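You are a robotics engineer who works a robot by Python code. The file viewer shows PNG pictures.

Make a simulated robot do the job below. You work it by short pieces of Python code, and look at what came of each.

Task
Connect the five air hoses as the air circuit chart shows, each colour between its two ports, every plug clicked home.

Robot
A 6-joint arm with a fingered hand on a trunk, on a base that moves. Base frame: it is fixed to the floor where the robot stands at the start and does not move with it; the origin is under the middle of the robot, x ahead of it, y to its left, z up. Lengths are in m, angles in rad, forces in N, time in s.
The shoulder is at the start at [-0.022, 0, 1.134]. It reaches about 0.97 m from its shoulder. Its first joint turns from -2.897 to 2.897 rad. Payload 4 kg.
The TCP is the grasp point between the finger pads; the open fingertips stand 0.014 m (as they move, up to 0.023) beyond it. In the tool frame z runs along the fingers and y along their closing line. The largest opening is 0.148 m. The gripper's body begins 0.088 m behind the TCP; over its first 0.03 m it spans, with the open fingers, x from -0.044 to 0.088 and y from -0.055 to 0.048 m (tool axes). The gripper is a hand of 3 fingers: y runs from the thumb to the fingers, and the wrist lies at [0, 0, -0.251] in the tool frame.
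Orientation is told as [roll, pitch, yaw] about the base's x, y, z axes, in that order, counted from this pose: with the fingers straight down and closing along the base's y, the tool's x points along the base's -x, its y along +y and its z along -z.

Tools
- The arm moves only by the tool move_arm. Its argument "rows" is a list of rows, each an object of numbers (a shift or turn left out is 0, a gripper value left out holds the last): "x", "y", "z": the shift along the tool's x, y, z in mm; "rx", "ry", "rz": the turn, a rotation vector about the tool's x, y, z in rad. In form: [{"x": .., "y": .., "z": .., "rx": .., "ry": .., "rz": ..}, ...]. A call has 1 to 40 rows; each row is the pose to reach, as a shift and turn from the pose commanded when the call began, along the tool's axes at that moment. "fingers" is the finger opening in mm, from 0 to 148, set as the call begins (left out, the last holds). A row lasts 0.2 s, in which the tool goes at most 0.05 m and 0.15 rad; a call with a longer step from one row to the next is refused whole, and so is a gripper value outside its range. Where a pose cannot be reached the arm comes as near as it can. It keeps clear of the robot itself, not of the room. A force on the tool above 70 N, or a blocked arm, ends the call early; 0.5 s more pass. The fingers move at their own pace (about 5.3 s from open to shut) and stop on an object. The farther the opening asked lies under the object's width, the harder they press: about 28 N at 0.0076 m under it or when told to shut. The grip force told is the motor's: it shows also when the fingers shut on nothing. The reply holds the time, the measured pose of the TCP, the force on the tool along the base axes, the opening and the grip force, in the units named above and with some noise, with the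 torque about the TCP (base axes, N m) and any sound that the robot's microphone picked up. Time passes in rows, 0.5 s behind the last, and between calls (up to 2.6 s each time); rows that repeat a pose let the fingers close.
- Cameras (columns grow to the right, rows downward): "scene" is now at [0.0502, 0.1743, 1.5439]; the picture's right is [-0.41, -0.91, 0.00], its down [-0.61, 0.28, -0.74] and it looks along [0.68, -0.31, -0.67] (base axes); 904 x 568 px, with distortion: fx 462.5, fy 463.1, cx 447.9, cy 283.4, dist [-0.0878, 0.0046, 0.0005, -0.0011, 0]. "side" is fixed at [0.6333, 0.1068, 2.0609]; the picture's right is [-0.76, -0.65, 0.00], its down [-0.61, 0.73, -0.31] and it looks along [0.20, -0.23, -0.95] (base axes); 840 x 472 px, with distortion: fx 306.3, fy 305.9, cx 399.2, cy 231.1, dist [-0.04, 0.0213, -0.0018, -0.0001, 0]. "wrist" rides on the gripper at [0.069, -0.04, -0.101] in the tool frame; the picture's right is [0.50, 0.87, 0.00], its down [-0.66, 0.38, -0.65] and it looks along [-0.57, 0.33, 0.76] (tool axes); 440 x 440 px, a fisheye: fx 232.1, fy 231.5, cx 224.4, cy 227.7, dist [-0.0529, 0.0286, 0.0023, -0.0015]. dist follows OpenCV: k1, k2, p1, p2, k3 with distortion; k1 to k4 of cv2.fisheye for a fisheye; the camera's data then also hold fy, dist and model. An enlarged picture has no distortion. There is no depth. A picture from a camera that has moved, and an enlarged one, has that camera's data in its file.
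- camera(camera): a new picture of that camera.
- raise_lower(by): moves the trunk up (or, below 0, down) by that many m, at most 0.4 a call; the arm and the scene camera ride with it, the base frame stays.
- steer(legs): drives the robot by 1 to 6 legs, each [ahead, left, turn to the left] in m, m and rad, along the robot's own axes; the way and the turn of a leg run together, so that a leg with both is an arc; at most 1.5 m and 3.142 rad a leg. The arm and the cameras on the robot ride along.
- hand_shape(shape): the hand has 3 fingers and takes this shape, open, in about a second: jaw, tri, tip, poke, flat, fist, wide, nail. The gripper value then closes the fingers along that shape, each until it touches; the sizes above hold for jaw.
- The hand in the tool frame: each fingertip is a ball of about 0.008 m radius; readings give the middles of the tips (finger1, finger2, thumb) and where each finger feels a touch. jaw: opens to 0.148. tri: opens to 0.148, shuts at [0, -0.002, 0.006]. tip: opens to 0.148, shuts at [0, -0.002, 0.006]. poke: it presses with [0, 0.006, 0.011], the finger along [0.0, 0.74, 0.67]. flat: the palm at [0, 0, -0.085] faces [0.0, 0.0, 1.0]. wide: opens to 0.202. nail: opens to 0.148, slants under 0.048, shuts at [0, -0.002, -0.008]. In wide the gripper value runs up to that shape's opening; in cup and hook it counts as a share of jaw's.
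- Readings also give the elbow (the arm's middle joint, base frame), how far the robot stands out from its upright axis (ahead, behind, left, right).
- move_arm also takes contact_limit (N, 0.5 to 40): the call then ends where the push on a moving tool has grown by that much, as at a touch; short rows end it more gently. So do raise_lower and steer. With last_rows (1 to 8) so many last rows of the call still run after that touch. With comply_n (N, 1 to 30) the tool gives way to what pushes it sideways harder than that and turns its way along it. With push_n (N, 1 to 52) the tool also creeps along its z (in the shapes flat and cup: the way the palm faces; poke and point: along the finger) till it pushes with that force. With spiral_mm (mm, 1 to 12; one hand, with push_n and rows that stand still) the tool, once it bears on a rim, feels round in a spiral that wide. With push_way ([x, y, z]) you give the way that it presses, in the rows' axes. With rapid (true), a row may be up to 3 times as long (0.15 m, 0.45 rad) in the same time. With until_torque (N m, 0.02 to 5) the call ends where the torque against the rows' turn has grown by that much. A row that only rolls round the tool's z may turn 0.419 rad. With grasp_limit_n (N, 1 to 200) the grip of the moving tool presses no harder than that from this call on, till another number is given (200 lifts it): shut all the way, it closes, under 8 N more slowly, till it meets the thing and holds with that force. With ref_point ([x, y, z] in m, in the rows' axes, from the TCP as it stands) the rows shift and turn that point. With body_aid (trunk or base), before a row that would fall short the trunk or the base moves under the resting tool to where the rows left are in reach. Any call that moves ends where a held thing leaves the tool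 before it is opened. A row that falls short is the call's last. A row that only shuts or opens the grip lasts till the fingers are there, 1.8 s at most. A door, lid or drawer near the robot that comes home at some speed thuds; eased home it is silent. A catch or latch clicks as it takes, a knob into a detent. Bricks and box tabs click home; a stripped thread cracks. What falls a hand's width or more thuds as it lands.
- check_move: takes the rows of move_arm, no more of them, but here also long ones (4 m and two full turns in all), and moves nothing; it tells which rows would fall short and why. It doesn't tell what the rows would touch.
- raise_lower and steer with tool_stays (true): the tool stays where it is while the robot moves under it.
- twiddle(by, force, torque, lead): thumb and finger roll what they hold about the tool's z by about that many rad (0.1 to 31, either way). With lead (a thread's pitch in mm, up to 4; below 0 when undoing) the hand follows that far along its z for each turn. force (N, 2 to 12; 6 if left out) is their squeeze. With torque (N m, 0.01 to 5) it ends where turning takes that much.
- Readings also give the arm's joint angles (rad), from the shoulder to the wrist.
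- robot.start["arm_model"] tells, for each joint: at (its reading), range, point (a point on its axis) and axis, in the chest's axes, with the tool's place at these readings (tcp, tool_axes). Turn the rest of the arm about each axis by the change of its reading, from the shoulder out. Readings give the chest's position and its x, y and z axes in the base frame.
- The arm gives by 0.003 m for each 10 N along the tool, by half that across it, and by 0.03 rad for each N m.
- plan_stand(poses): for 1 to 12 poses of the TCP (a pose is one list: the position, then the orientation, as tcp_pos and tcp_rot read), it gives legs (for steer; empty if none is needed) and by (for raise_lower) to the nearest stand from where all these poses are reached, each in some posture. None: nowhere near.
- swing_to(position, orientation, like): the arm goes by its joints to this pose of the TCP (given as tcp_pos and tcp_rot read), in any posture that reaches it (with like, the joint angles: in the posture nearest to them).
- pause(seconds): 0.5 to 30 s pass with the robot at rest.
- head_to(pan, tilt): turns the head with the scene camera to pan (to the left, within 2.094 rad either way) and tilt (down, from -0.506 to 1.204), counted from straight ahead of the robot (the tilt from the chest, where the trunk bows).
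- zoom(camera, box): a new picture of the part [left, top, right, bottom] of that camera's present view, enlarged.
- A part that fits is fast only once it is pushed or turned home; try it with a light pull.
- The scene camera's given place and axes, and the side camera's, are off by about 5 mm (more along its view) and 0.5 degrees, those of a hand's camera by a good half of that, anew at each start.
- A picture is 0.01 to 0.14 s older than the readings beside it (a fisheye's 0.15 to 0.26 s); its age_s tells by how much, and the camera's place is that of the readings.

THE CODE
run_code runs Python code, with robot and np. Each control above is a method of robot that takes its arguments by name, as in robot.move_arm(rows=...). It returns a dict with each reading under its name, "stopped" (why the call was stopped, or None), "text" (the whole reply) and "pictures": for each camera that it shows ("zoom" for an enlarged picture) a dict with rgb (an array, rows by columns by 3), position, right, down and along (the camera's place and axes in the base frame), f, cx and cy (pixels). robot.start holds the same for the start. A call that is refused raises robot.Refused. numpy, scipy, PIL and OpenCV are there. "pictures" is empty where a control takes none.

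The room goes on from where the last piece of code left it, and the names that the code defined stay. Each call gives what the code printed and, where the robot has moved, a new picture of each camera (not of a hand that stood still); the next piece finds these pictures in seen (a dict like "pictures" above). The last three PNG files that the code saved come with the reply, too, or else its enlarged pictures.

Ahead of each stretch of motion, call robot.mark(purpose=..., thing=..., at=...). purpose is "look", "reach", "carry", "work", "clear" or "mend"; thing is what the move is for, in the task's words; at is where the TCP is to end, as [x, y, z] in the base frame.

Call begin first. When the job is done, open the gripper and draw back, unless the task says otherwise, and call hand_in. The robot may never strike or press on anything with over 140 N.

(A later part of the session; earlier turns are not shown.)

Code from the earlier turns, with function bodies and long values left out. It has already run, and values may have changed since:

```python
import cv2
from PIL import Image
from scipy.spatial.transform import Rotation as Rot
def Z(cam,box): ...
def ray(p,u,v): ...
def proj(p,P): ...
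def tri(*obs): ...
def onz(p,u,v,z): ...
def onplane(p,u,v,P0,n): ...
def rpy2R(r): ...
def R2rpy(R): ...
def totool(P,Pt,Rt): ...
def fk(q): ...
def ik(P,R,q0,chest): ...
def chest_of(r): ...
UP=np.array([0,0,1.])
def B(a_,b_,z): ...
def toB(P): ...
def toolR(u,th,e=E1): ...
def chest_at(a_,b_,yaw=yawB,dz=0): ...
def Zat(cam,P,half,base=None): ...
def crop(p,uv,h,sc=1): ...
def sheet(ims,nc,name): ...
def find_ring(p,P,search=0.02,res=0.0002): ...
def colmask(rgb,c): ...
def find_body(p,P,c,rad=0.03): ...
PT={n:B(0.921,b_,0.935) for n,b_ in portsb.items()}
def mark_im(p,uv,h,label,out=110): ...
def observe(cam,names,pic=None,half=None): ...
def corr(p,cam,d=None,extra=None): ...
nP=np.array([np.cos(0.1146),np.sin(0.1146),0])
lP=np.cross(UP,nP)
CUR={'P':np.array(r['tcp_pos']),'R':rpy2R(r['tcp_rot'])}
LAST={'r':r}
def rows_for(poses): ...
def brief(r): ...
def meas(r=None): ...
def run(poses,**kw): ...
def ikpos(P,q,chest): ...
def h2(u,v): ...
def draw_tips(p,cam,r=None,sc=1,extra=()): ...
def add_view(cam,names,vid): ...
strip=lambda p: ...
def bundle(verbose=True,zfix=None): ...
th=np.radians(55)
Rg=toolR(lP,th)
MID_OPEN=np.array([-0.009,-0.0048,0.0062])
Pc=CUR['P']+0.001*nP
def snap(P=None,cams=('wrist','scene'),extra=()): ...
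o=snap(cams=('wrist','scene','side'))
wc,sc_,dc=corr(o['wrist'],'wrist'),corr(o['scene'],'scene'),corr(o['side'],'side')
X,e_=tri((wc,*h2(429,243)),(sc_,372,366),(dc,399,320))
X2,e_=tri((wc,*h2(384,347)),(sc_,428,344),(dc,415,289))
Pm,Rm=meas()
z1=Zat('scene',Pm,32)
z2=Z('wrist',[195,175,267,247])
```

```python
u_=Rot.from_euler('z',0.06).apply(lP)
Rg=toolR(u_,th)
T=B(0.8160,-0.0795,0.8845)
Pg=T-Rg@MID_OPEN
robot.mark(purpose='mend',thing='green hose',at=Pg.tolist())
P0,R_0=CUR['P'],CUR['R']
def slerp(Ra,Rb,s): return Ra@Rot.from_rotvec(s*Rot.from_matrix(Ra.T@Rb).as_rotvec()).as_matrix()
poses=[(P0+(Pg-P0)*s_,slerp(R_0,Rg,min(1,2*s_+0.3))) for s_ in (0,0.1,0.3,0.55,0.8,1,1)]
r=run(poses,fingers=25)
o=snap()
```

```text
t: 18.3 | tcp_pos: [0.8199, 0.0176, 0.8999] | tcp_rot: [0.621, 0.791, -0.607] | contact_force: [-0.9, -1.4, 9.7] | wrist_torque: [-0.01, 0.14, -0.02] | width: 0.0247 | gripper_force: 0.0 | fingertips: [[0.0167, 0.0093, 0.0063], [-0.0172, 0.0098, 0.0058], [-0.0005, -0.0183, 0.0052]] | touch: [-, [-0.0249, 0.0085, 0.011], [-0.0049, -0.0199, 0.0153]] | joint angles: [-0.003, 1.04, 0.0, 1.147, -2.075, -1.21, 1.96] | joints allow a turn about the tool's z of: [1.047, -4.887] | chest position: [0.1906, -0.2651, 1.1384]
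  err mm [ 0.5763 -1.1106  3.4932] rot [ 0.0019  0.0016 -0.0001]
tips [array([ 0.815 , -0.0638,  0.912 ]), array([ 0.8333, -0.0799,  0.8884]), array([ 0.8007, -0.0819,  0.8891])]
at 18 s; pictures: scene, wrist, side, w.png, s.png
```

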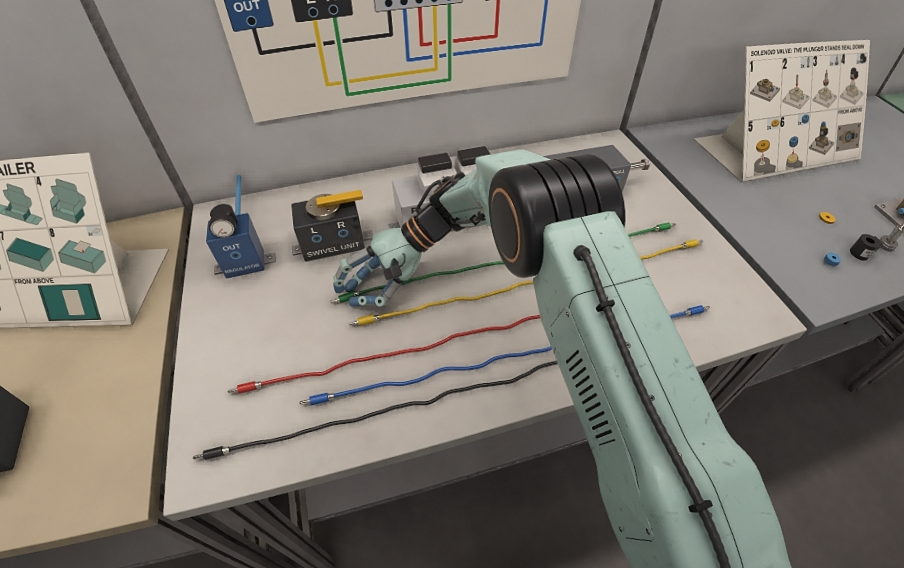

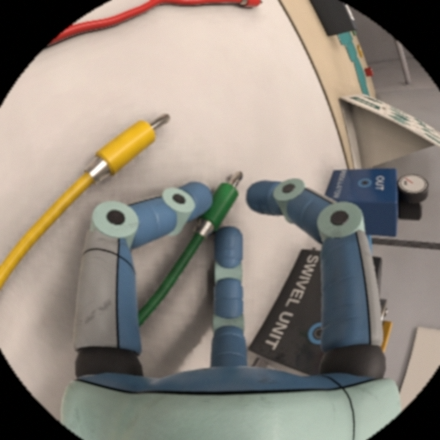

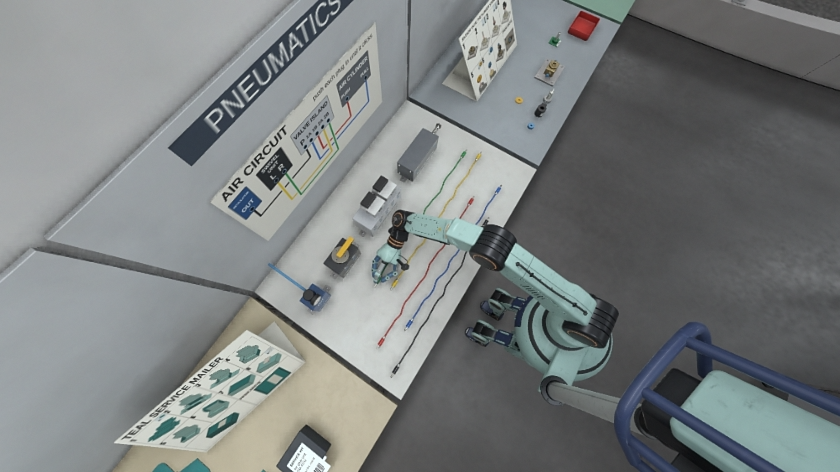

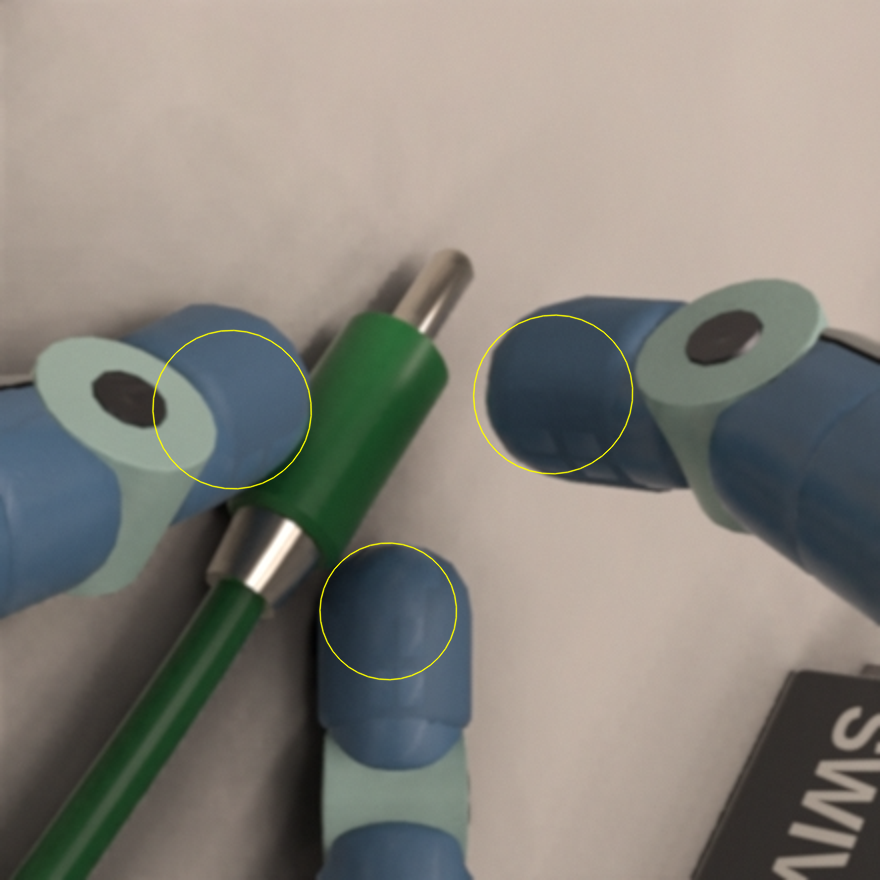

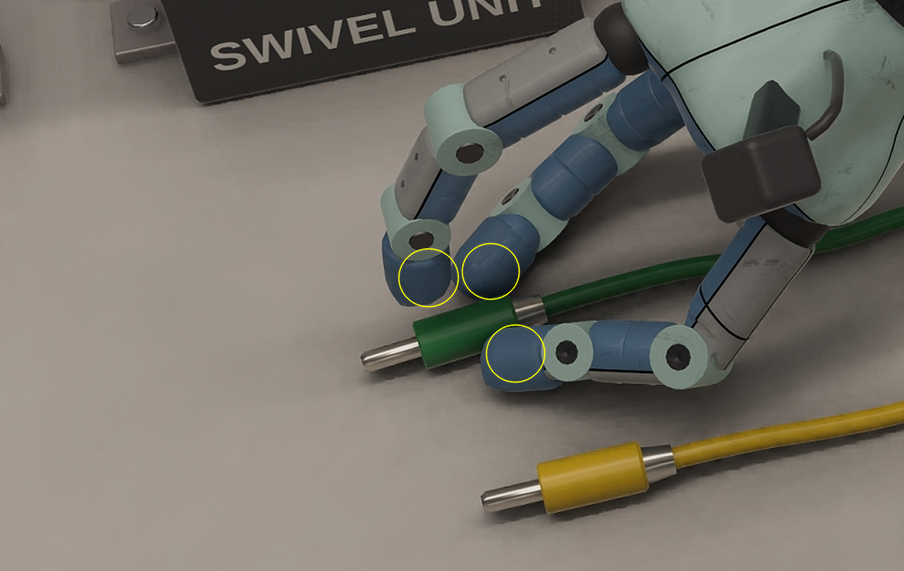

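```python
P0=CUR['P']
r=run([(P0-UP*h,Rg) for h in (0,0.0005,0.001,0.0015,0.0015,0.0015,0.0015)],fingers=6,grasp_limit_n=15)
o=snap(cams=('wrist','scene','side'))
```

```text
t: 20.9 | tcp_pos: [0.8214, 0.021, 0.8977] | tcp_rot: [0.626, 0.791, -0.604] | contact_force: [0.3, 1.3, 5.4] | mean force: [-0.38, 0.41, 4.58] | wrist_torque: [0.07, -0.01, -0.01] | width: 0.0123 | gripper_force: 15.2 | fingertips: [[0.0047, 0.0029, 0.0015], [-0.0083, 0.0088, 0.0048], [-0.0001, -0.0134, 0.005]] | touch: [[0.0028, 0.002, 0.0088], [-0.0073, 0.0041, 0.0057], [-0.0024, -0.0082, 0.0069]] | joint angles: [-0.003, 1.045, 0.0, 1.145, -2.07, -1.206, 1.953] | joints allow a turn about the tool's z of: [1.047, -4.887] | chest position: [0.191, -0.2648, 1.1384]
  err mm [2.4693 2.0872 2.7932] rot [ 0.0047 -0.0004 -0.0007]
tips [array([ 0.818 , -0.0723,  0.9014]), array([ 0.8297, -0.0737,  0.8927]), array([ 0.8065, -0.0771,  0.8893])]
at 21 s; pictures: scene, wrist, side, w.png, s.png, sd.png
```

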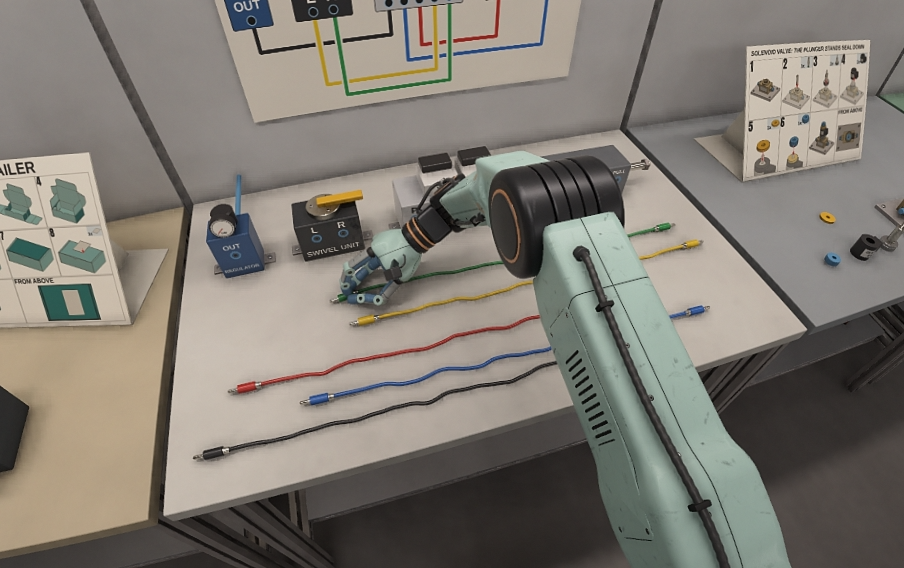

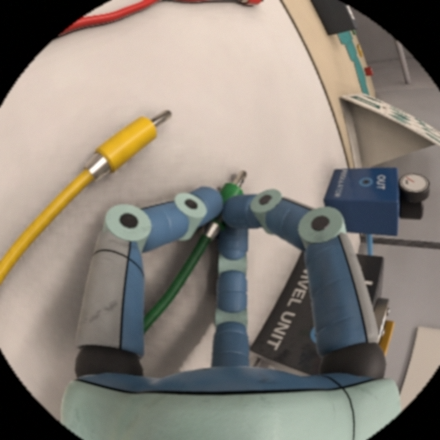

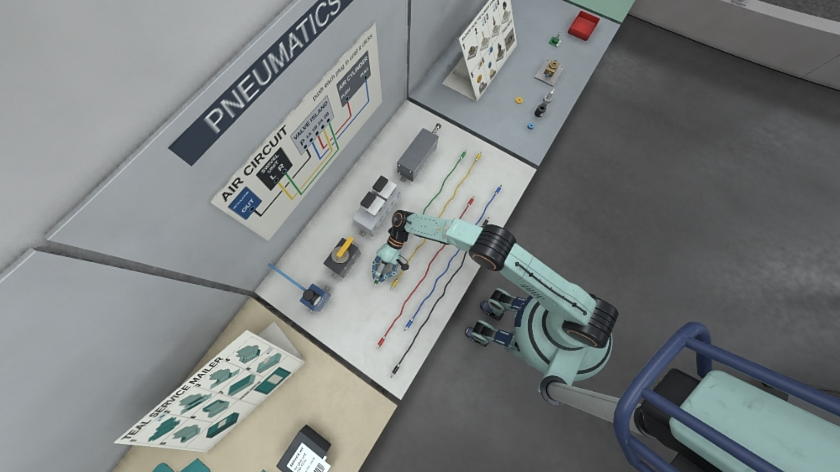

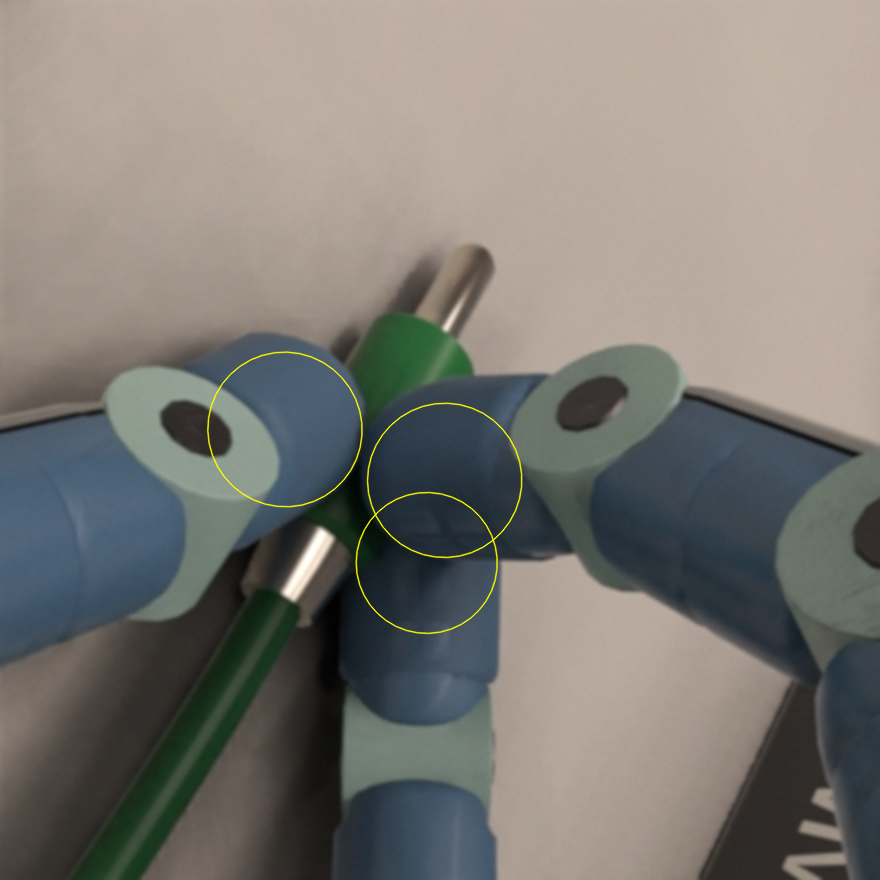

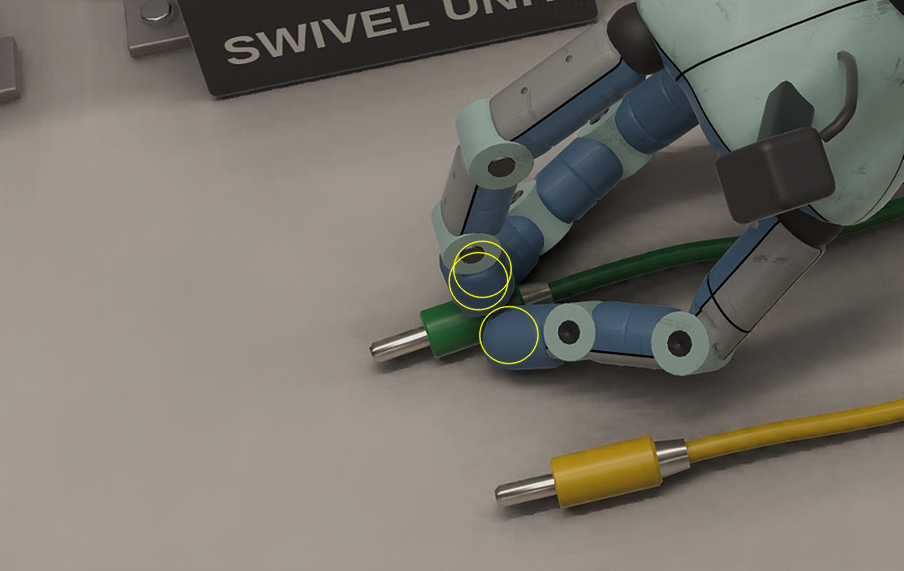

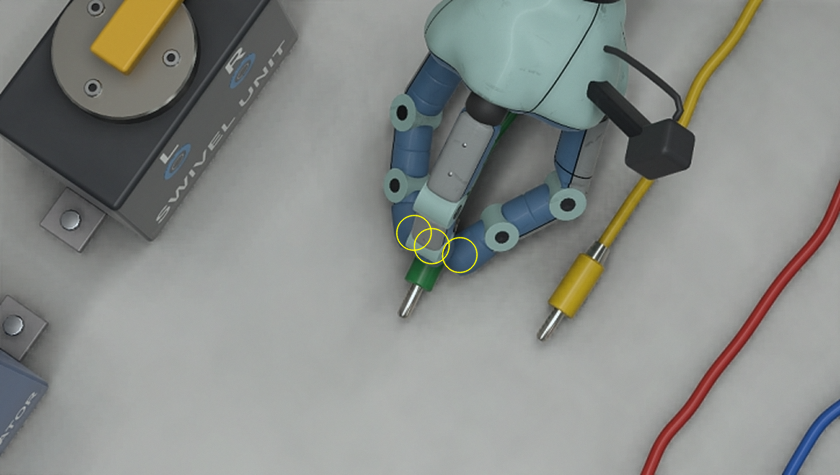

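```python
P0=CUR['P']
robot.mark(purpose='carry',thing='green hose',at=(P0+0.045*UP).tolist())
r=run([(P0+UP*h,Rg) for h in (0.004,0.010,0.018,0.028,0.038,0.045,0.045)])
o=snap(cams=('wrist','scene','side'))
```

```text
t: 22.6 | tcp_pos: [0.8212, 0.0198, 0.9412] | tcp_rot: [0.621, 0.79, -0.607] | contact_force: [-0.3, 0.9, 0.1] | wrist_torque: [0.01, 0.0, 0.01] | width: 0.0128 | gripper_force: 6.2 | fingertips: [[0.005, 0.0022, 0.001], [-0.0124, 0.0069, 0.0055], [-0.0001, -0.0134, 0.005]] | touch: [-, [-0.0109, 0.0023, 0.0064], [-0.0036, -0.0089, 0.0063]] | joint angles: [-0.003, 0.963, 0.0, 1.175, -2.089, -1.23, 2.002] | joints allow a turn about the tool's z of: [0.873, -4.887] | chest position: [0.1925, -0.2663, 1.1374]
  err mm [2.1282 0.9195 1.2932] rot [ 0.0013  0.0007 -0.0001]
tips [array([ 0.8169, -0.0739,  0.9451]), array([ 0.8299, -0.0768,  0.9321]), array([ 0.8062, -0.0783,  0.9328])]
at 23 s; pictures: scene, wrist, side, w.png, s.png, sd.png
```

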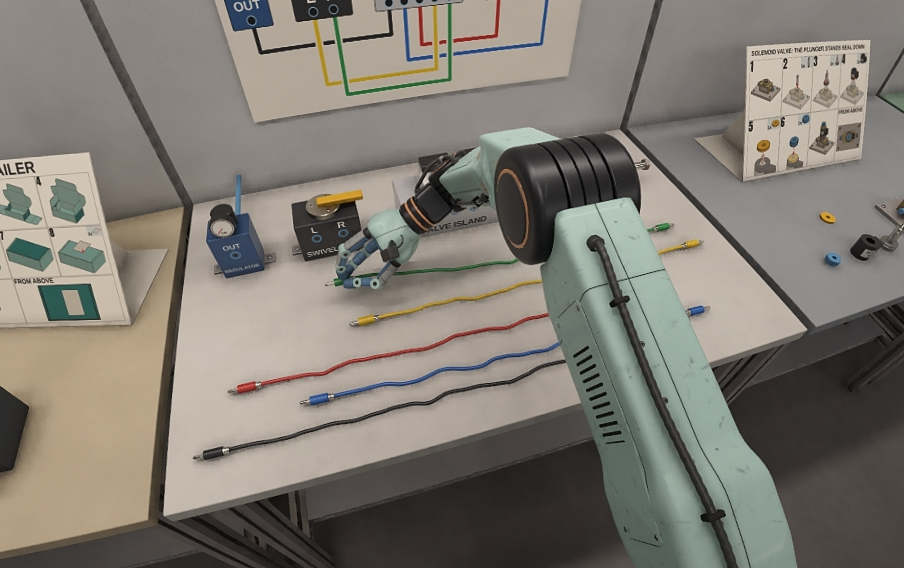

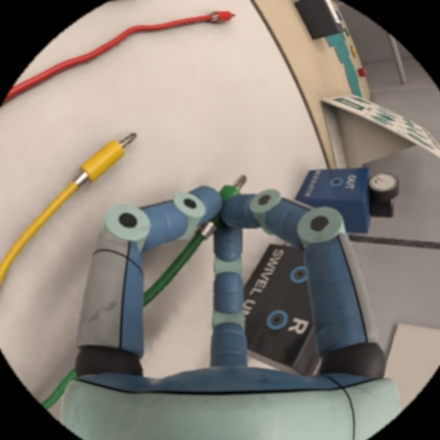

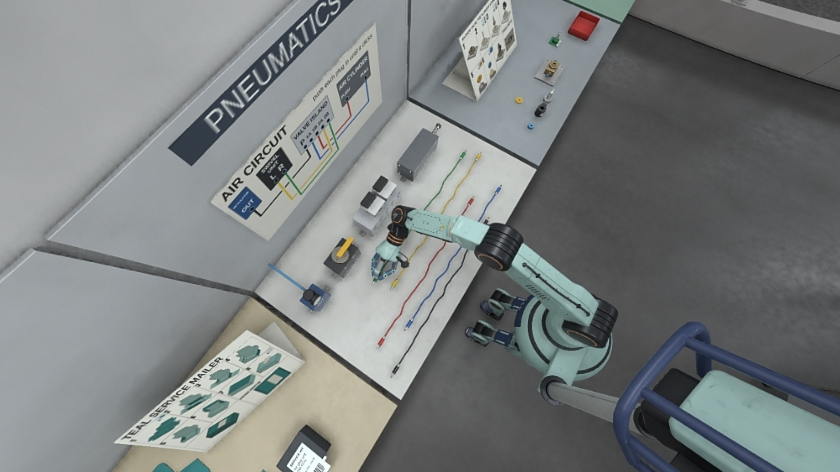

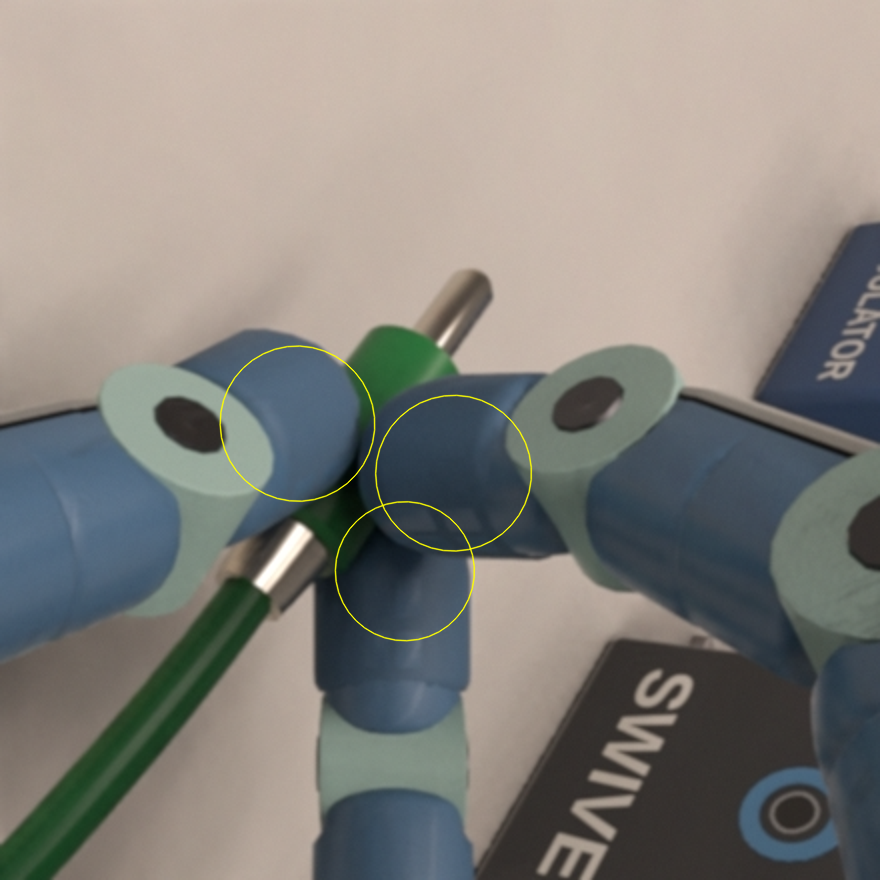

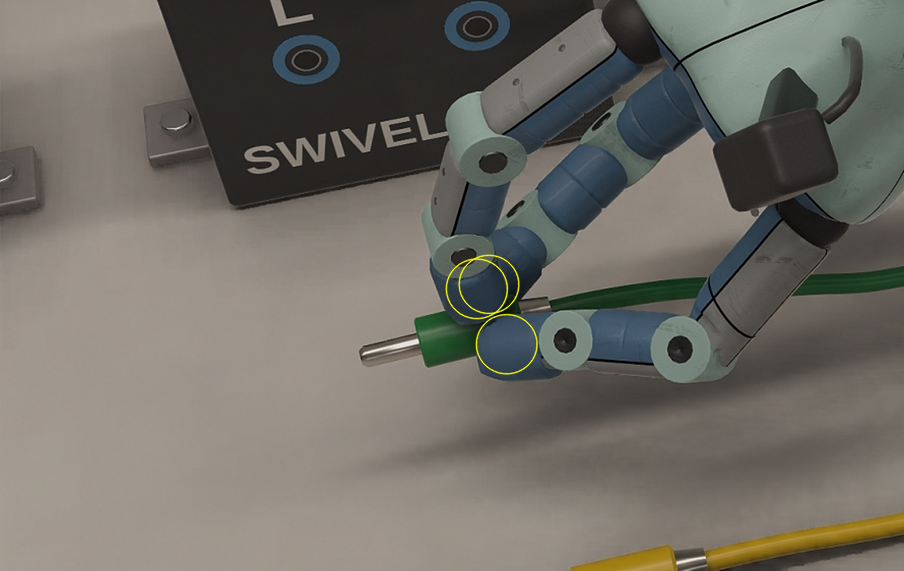

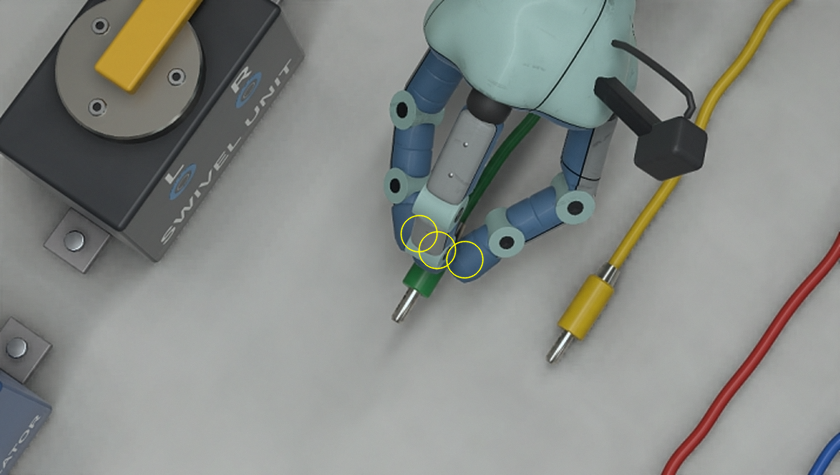

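```python
PROF=[(0,0.0018),(-0.0012,0.003),(-0.016,0.003),(-0.016,0.007),(-0.044,0.007),(-0.044,0.0058),(-0.053,0.0042)]
def plug_edges(pc,tip,u,n=10):
    # silhouette side lines: points, outward points, segment id
    out=[]
    for sid,(i,j) in enumerate([(1,2),(3,4),(5,6)]):
        for t in np.linspace(0.08,0.92,n if sid!=2 else n//2):
            s=PROF[i][0]+t*(PROF[j][0]-PROF[i][0]);rr=PROF[i][1]+t*(PROF[j][1]-PROF[i][1])
            C=tip+s*u;v=C-pc['position'];v-=u*(v@u);dv=np.linalg.norm(v);v/=dv;e_=np.cross(u,v)
            for sg in(1,-1):
                nn=sg*e_*np.sqrt(1-(rr/dv)**2)-v*rr/dv
                out.append((C+rr*nn,nn,sid))
    return out
def draw_plug(p,cam,tip,u,sc=1,extra=(),gain=1.0):
    pc=corr(p,cam)
    im=np.array(Image.fromarray(np.clip(p['rgb']*gain,0,255).astype(np.uint8)).resize((p['rgb'].shape[1]*sc,p['rgb'].shape[0]*sc),Image.BICUBIC))
    e1=np.cross(u,[0.1,0.2,0.9]);e1/=np.linalg.norm(e1);e2=np.cross(u,e1);an=np.linspace(0,2*np.pi,32)[:,None]
    for s,rr in [PROF[i] for i in(1,3,4,6)]:
        uv=(proj(pc,tip+s*u+rr*(np.cos(an)*e1+np.sin(an)*e2))+0.5)*sc-0.5
        cv2.polylines(im,[np.round(uv*16).astype(np.int32)],True,(255,0,255),1,cv2.LINE_AA,4)
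    for X,_,_ in plug_edges(pc,tip,u):
        uv=(proj(pc,X)+0.5)*sc-0.5;cv2.circle(im,tuple(np.round(uv*16).astype(int)),12,(0,255,255),-1,cv2.LINE_AA,4)
    for X in extra:
        uv=(proj(pc,X)+0.5)*sc-0.5;cv2.drawMarker(im,(int(round(uv[0])),int(round(uv[1]))),(255,255,0),cv2.MARKER_CROSS,11,1)
    return im
def show_plug(o,tip,u,extra=(),name='plug.png'):
    ims=[]
    for cam,p in o.items():
        im=draw_plug(p,cam,tip,u,2,extra,1.0 if cam=='side' else 1.3);pc=corr(p,cam);C=tip-0.02*u
        h=int(2*0.042*p['f']/((C-pc['position'])@pc['along']))
        ims.append(crop({'rgb':im},proj(pc,C)*2,h,500/(2*h)))
    sheet(ims,3,name)
wc,sc_,dc=corr(o['wrist'],'wrist'),corr(o['scene'],'scene'),corr(o['side'],'side')
X,e_=tri((wc,*h2(476,281)),(sc_,361,356),(dc,396,320));print(toB(X),e_)
X2,e_=tri((wc,*h2(252,592)),(sc_,551,309));print(toB(X2),e_)
u=(X-X2);print(np.linalg.norm(u));u/=np.linalg.norm(u);print(toB(u))
Pm,Rm=meas();print(totool(X,Pm,Rm),Rm.T@u)
show_plug(o,X,u)
```

```text
[ 0.8169 -0.0398  0.9276] [0.0009, 0.0007, 0.0003]
[ 0.8179 -0.092   0.9289] [0.0006, 0.0006]
0.052156255911047306
[-0.019   0.9995 -0.0237]
[0.0086 0.0064 0.0389] [0.4602 0.3078 0.8327]
at 23 s; pictures: plug.png
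```

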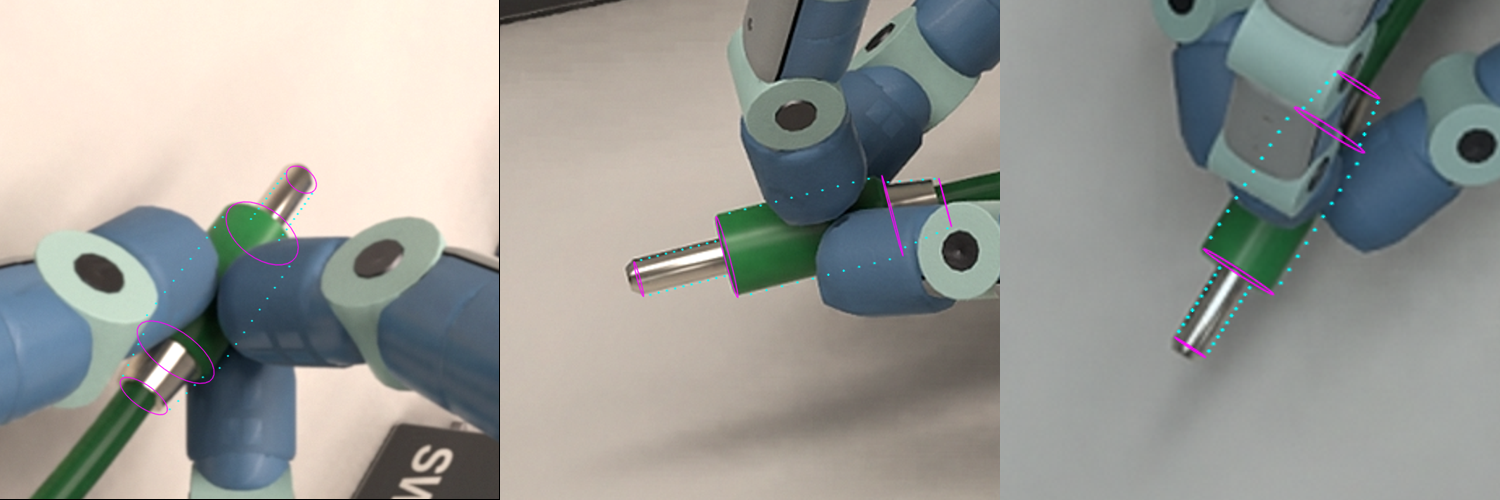

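```python
HOLD={'tip':totool(X,Pm,Rm),'u':Rm.T@u}
def align(a,b):
    v=np.cross(a,b);s=np.linalg.norm(v)
    return np.eye(3) if s<1e-9 else Rot.from_rotvec(v/s*np.arctan2(s,a@b)).as_matrix()
def port_pose(port,gap):
    R=toolR(nP,th);R=align(R@HOLD['u'],nP)@R
    return PT[port]-gap*nP-R@HOLD['tip'],R
def ease(n):
    t=np.linspace(0,1,n+1)[1:];return 0.5*t+0.5*(3*t**2-2*t**3)
def line_to(P1,R1,n=None,lift=0.0,hold=1):
    P0,R_0=CUR['P'],CUR['R'];ang=np.linalg.norm(Rot.from_matrix(R_0.T@R1).as_rotvec())
    n=n or int(max(3,np.ceil(1.25*ang/0.135),np.ceil(1.25*np.linalg.norm(P1-P0)/0.04)))
    return [(P0+(P1-P0)*s+UP*lift*np.sin(np.pi*s),slerp(R_0,R1,s)) for s in ease(n)]+[(P1,R1)]*hold
P1,R1=port_pose('R',0.014)
robot.mark(purpose='carry',thing='green hose',at=P1.tolist())
r=run(line_to(P1,R1,lift=0.008,hold=2))
o=snap(cams=('wrist','scene','side'),extra=[PT['R']])
```

```text
t: 25.7 | tcp_pos: [0.8763, 0.0183, 0.9484] | tcp_rot: [0.652, 0.8, -1.965] | contact_force: [-0.5, 0.6, 0.3] | wrist_torque: [0.05, -0.01, 0.03] | width: 0.0093 | gripper_force: 1.8 | fingertips: [[0.0051, 0.003, 0.0019], [-0.0072, 0.0019, 0.0042], [0.0002, -0.0074, 0.0042]] | joint angles: [-0.302, 0.686, 0.0, 1.81, 0.155, -0.461, 0.901] | joints allow a turn about the tool's z of: [2.094, -3.84] | chest position: [0.1925, -0.2662, 1.1374] | heard: thud | stopped in row 13: the held thing left the tool; the commanded pose is now the measured one
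  err mm [-6.567   2.4277  1.4491] rot [-0.007  -0.0007  0.214 ]
tips [array([ 0.877 , -0.0847,  0.9523]), array([ 0.8741, -0.0909,  0.9417]), array([ 0.8722, -0.0792,  0.9431])]
at 26 s; pictures: scene, wrist, side, w.png, s.png, sd.png
```

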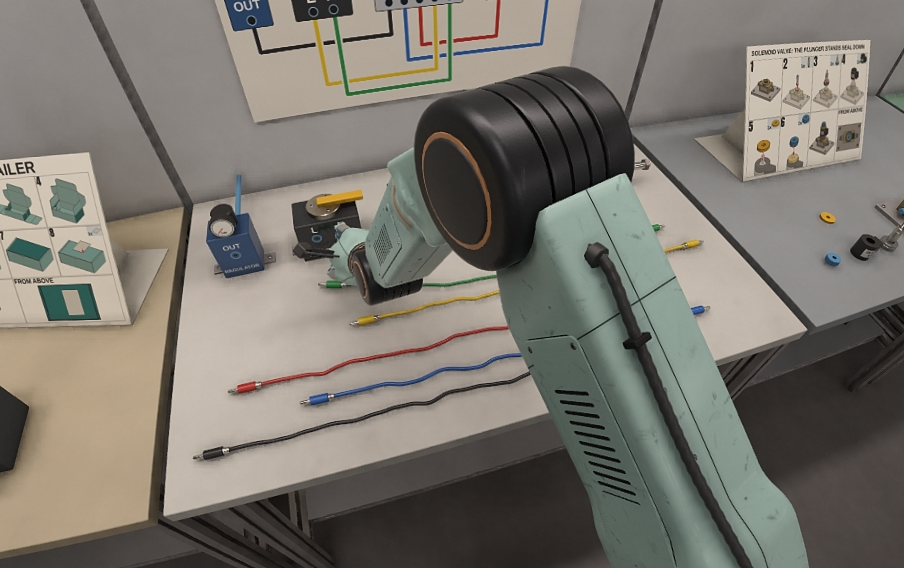

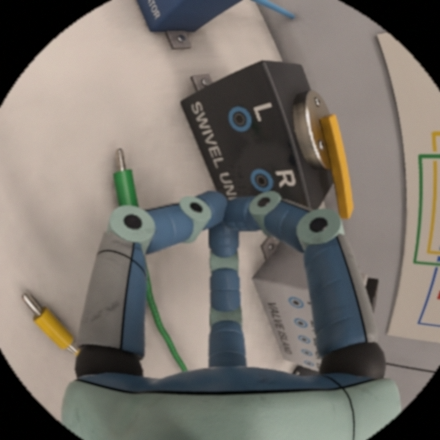

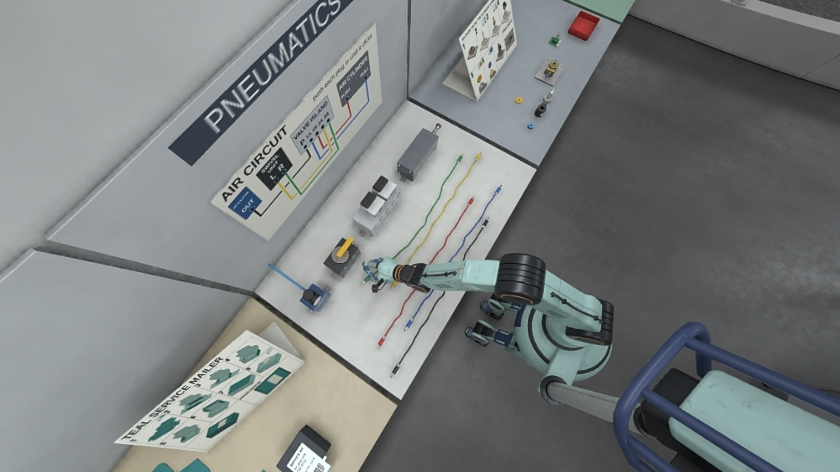

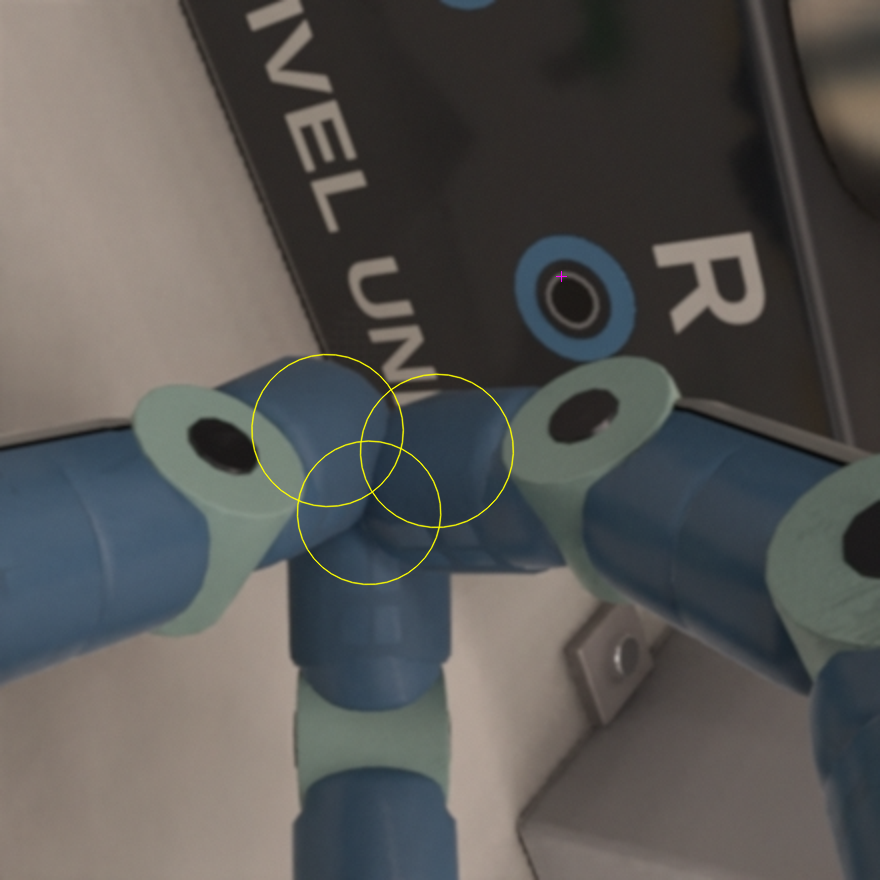

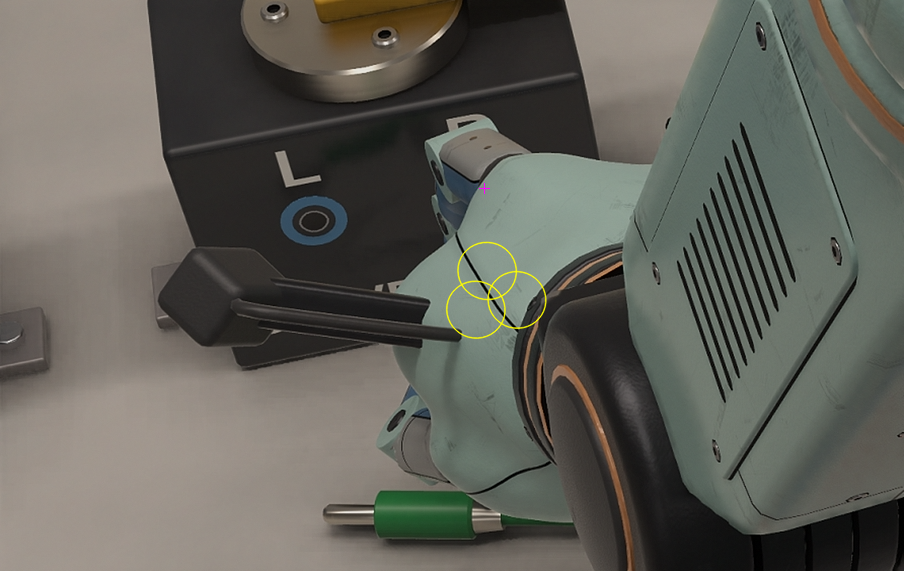

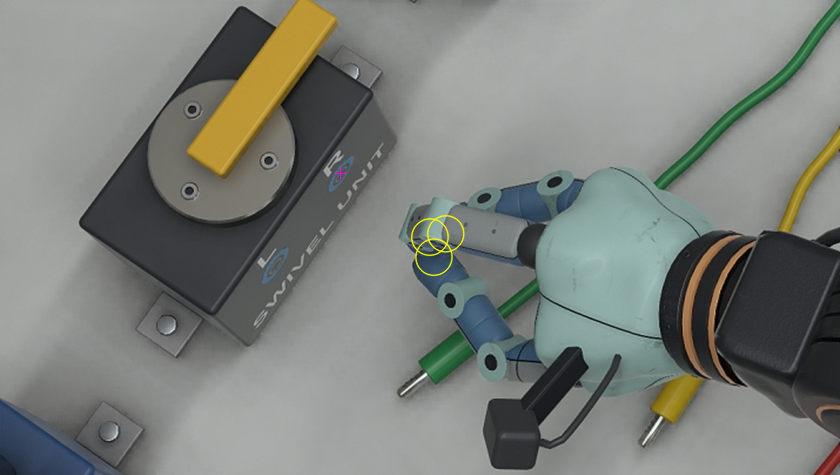

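```python
sc_,dc=corr(o['scene'],'scene'),corr(o['side'],'side')
X,e_=tri((sc_,323,515),(dc,399,394));print(toB(X),e_)
X2,e_=tri((sc_,375,515),(dc,426,372));print(toB(X2),e_)
ZP=0.8868
Xa=onz(sc_,323,515,ZP);Xb=onz(sc_,473,516,ZP);print(toB(Xa),toB(Xb))
Xc=onz(dc,399,394,ZP);Xd=onz(dc,462,342,ZP);print(toB(Xc),toB(Xd))
u=(Xa-Xb)/np.linalg.norm(Xa-Xb)+(Xc-Xd)/np.linalg.norm(Xc-Xd);u/=np.linalg.norm(u);print(toB(u))
tip=(Xa+Xc)/2
o['wrist']=Zat('wrist',tip-0.02*u,60)
show_plug(o,tip,u)
```

```text
[ 0.8603 -0.0235  0.8862] [0.0004, 0.0004]
[ 0.8555 -0.0382  0.8867] [0.0007, 0.0007]
[ 0.8596 -0.0231  0.8868] [ 0.8466 -0.0648  0.8868]
[ 0.8603 -0.0238  0.8868] [ 0.8497 -0.0593  0.8868]
[0.2923 0.9563 0.    ]
at 26 s; pictures: plug.png
```

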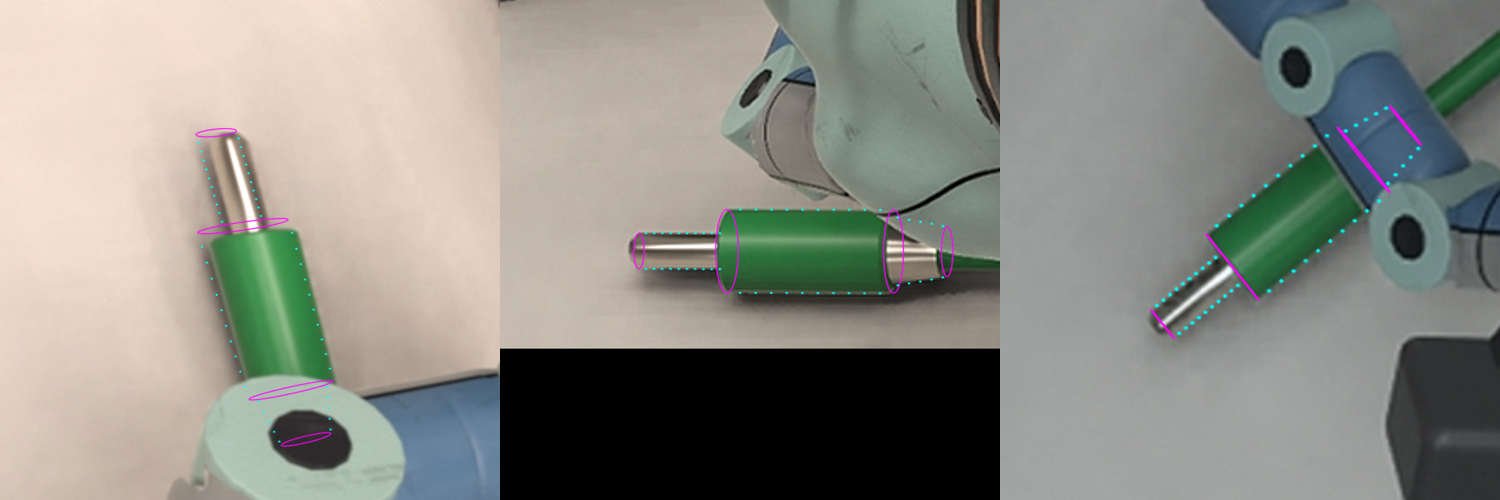

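```python
PROF[6]=(-0.052,0.0042);PROF[5]=(-0.044,0.0055)
Rg=toolR(u,th)
T=tip-(0.016+0.0205)*u; T[2]=0.8825
Pg=T-Rg@MID_OPEN
robot.mark(purpose='mend',thing='green hose',at=Pg.tolist())
poses=line_to(Pg+0.028*UP,Rg,hold=0)+[(Pg+h*UP,Rg) for h in (0.020,0.013,0.008,0.004,0.0015,0,0)]
r=run(poses,fingers=25,grasp_limit_n=200)
o=snap(cams=('wrist','scene'))
```

```text
t: 29.6 | tcp_pos: [0.8493, 0.043, 0.8989] | tcp_rot: [0.627, 0.792, -0.953] | contact_force: [-0.4, 0.5, 9.0] | wrist_torque: [0.05, 0.07, 0.01] | width: 0.0244 | gripper_force: 0.1 | fingertips: [[0.0165, 0.0095, 0.0055], [-0.0163, 0.0114, 0.0056], [-0.0002, -0.0181, 0.0046]] | touch: [-, [-0.0236, 0.0103, 0.011], [-0.0045, -0.0185, 0.0142]] | joint angles: [-0.052, 0.949, 0.0, 1.363, -1.773, -0.901, 1.932] | joints allow a turn about the tool's z of: [1.047, -4.887] | chest position: [0.1919, -0.2649, 1.1385]
  err mm [-0.7679 -0.5857  4.4932] rot [ 0.0055 -0.002   0.0019]
tips [array([ 0.8528, -0.0434,  0.9114]), array([ 0.8656, -0.0635,  0.8888]), array([ 0.8331, -0.055 ,  0.8887])]
at 30 s; pictures: scene, wrist, side, w.png, s.png
```

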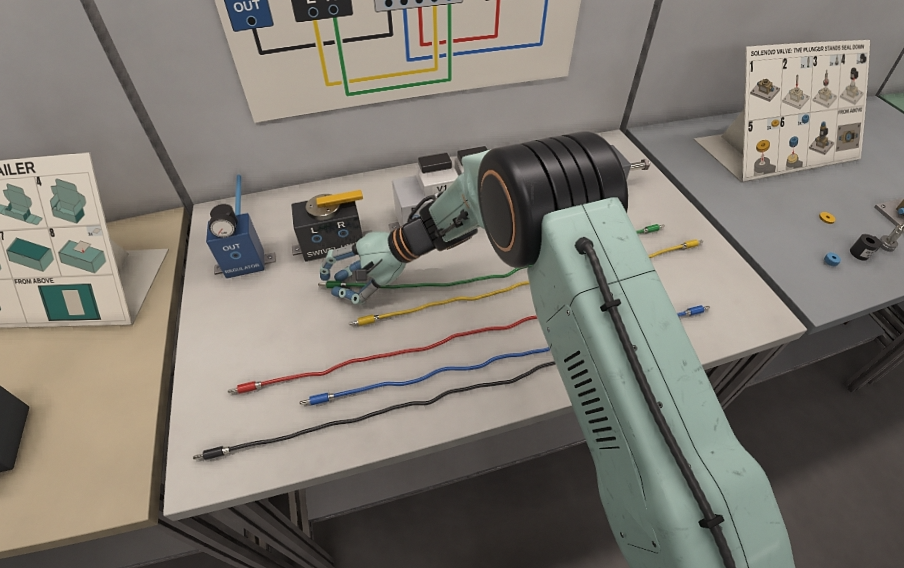

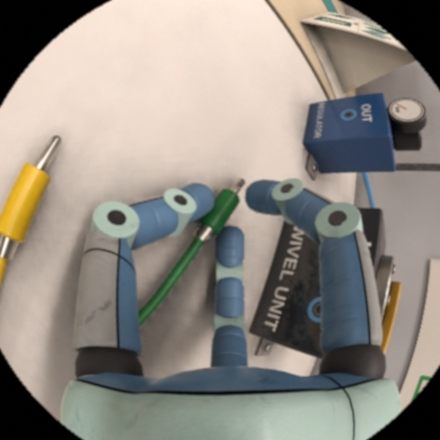

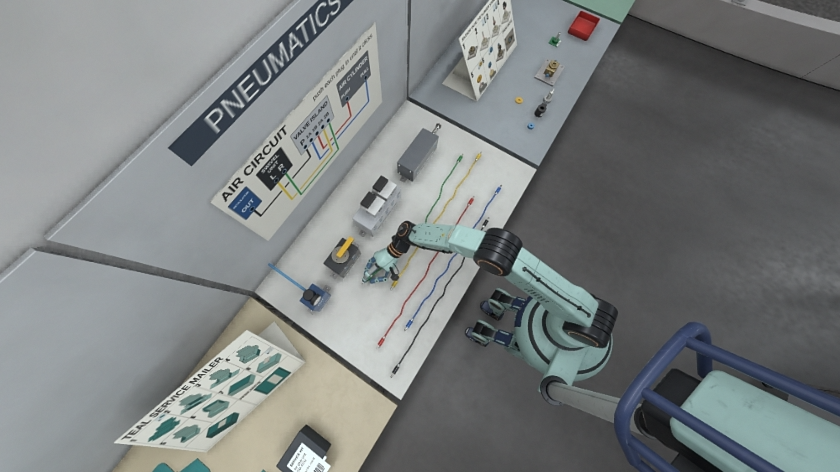

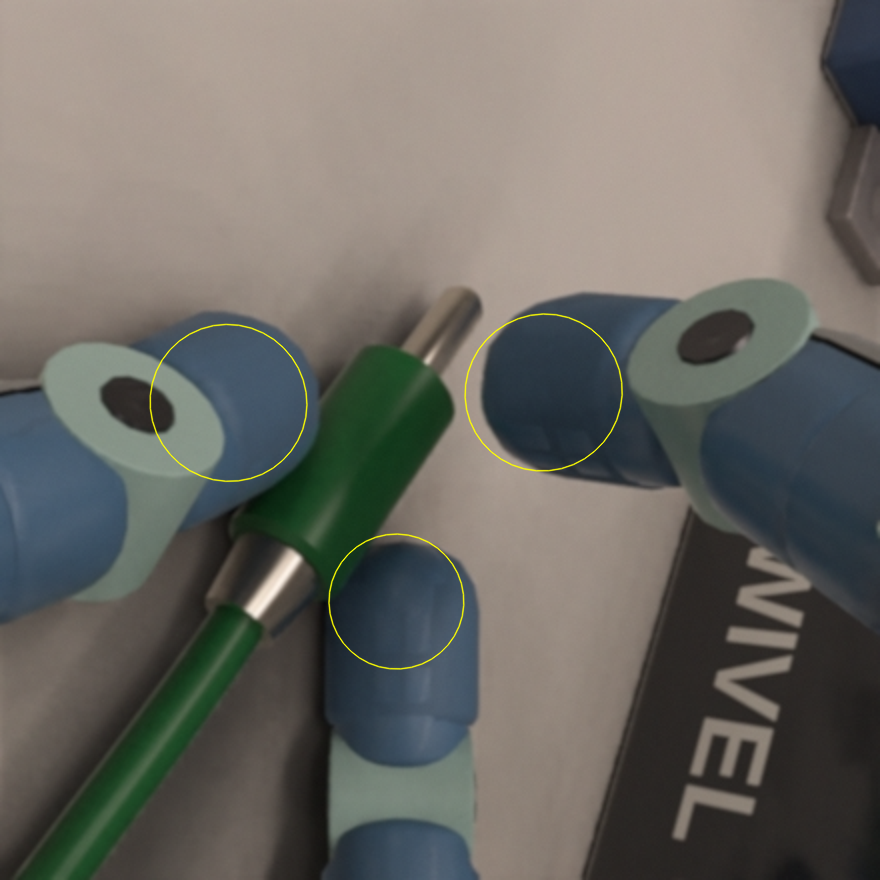

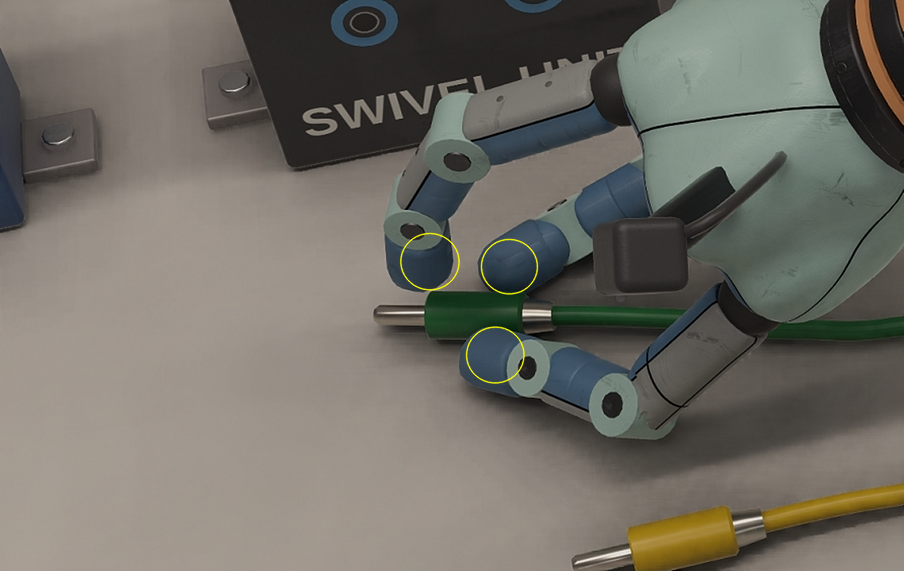

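```python
P0=CUR['P']
r=run([(P0-UP*h,Rg) for h in (0.0015,0.003,0.0035,0.0035,0.0035,0.0035)],fingers=0)
o=snap(cams=('wrist','scene','side'))
```

```text
t: 31.3 | tcp_pos: [0.8497, 0.0426, 0.8984] | tcp_rot: [0.637, 0.79, -0.95] | contact_force: [-0.6, -0.8, 14.7] | mean force: [-1.07, 0.4, 12.3] | wrist_torque: [0.16, -0.04, -0.04] | width: 0.0108 | gripper_force: 0.0 | fingertips: [[0.005, 0.0007, 0.0041], [-0.0018, 0.0089, 0.0012], [0.0002, -0.0069, 0.003]] | joint angles: [-0.051, 0.953, 0.0, 1.363, -1.765, -0.902, 1.92] | joints allow a turn about the tool's z of: [1.047, -4.887] | chest position: [0.1915, -0.2652, 1.1385]
  err mm [-0.4182 -1.0303  7.4932] rot [ 0.008  -0.0089 -0.0022]
tips [array([ 0.8487, -0.0523,  0.8999]), array([ 0.8577, -0.0586,  0.9002]), array([ 0.8432, -0.0562,  0.894 ])]
at 31 s; pictures: scene, wrist, side, w.png, s.png, sd.png
```

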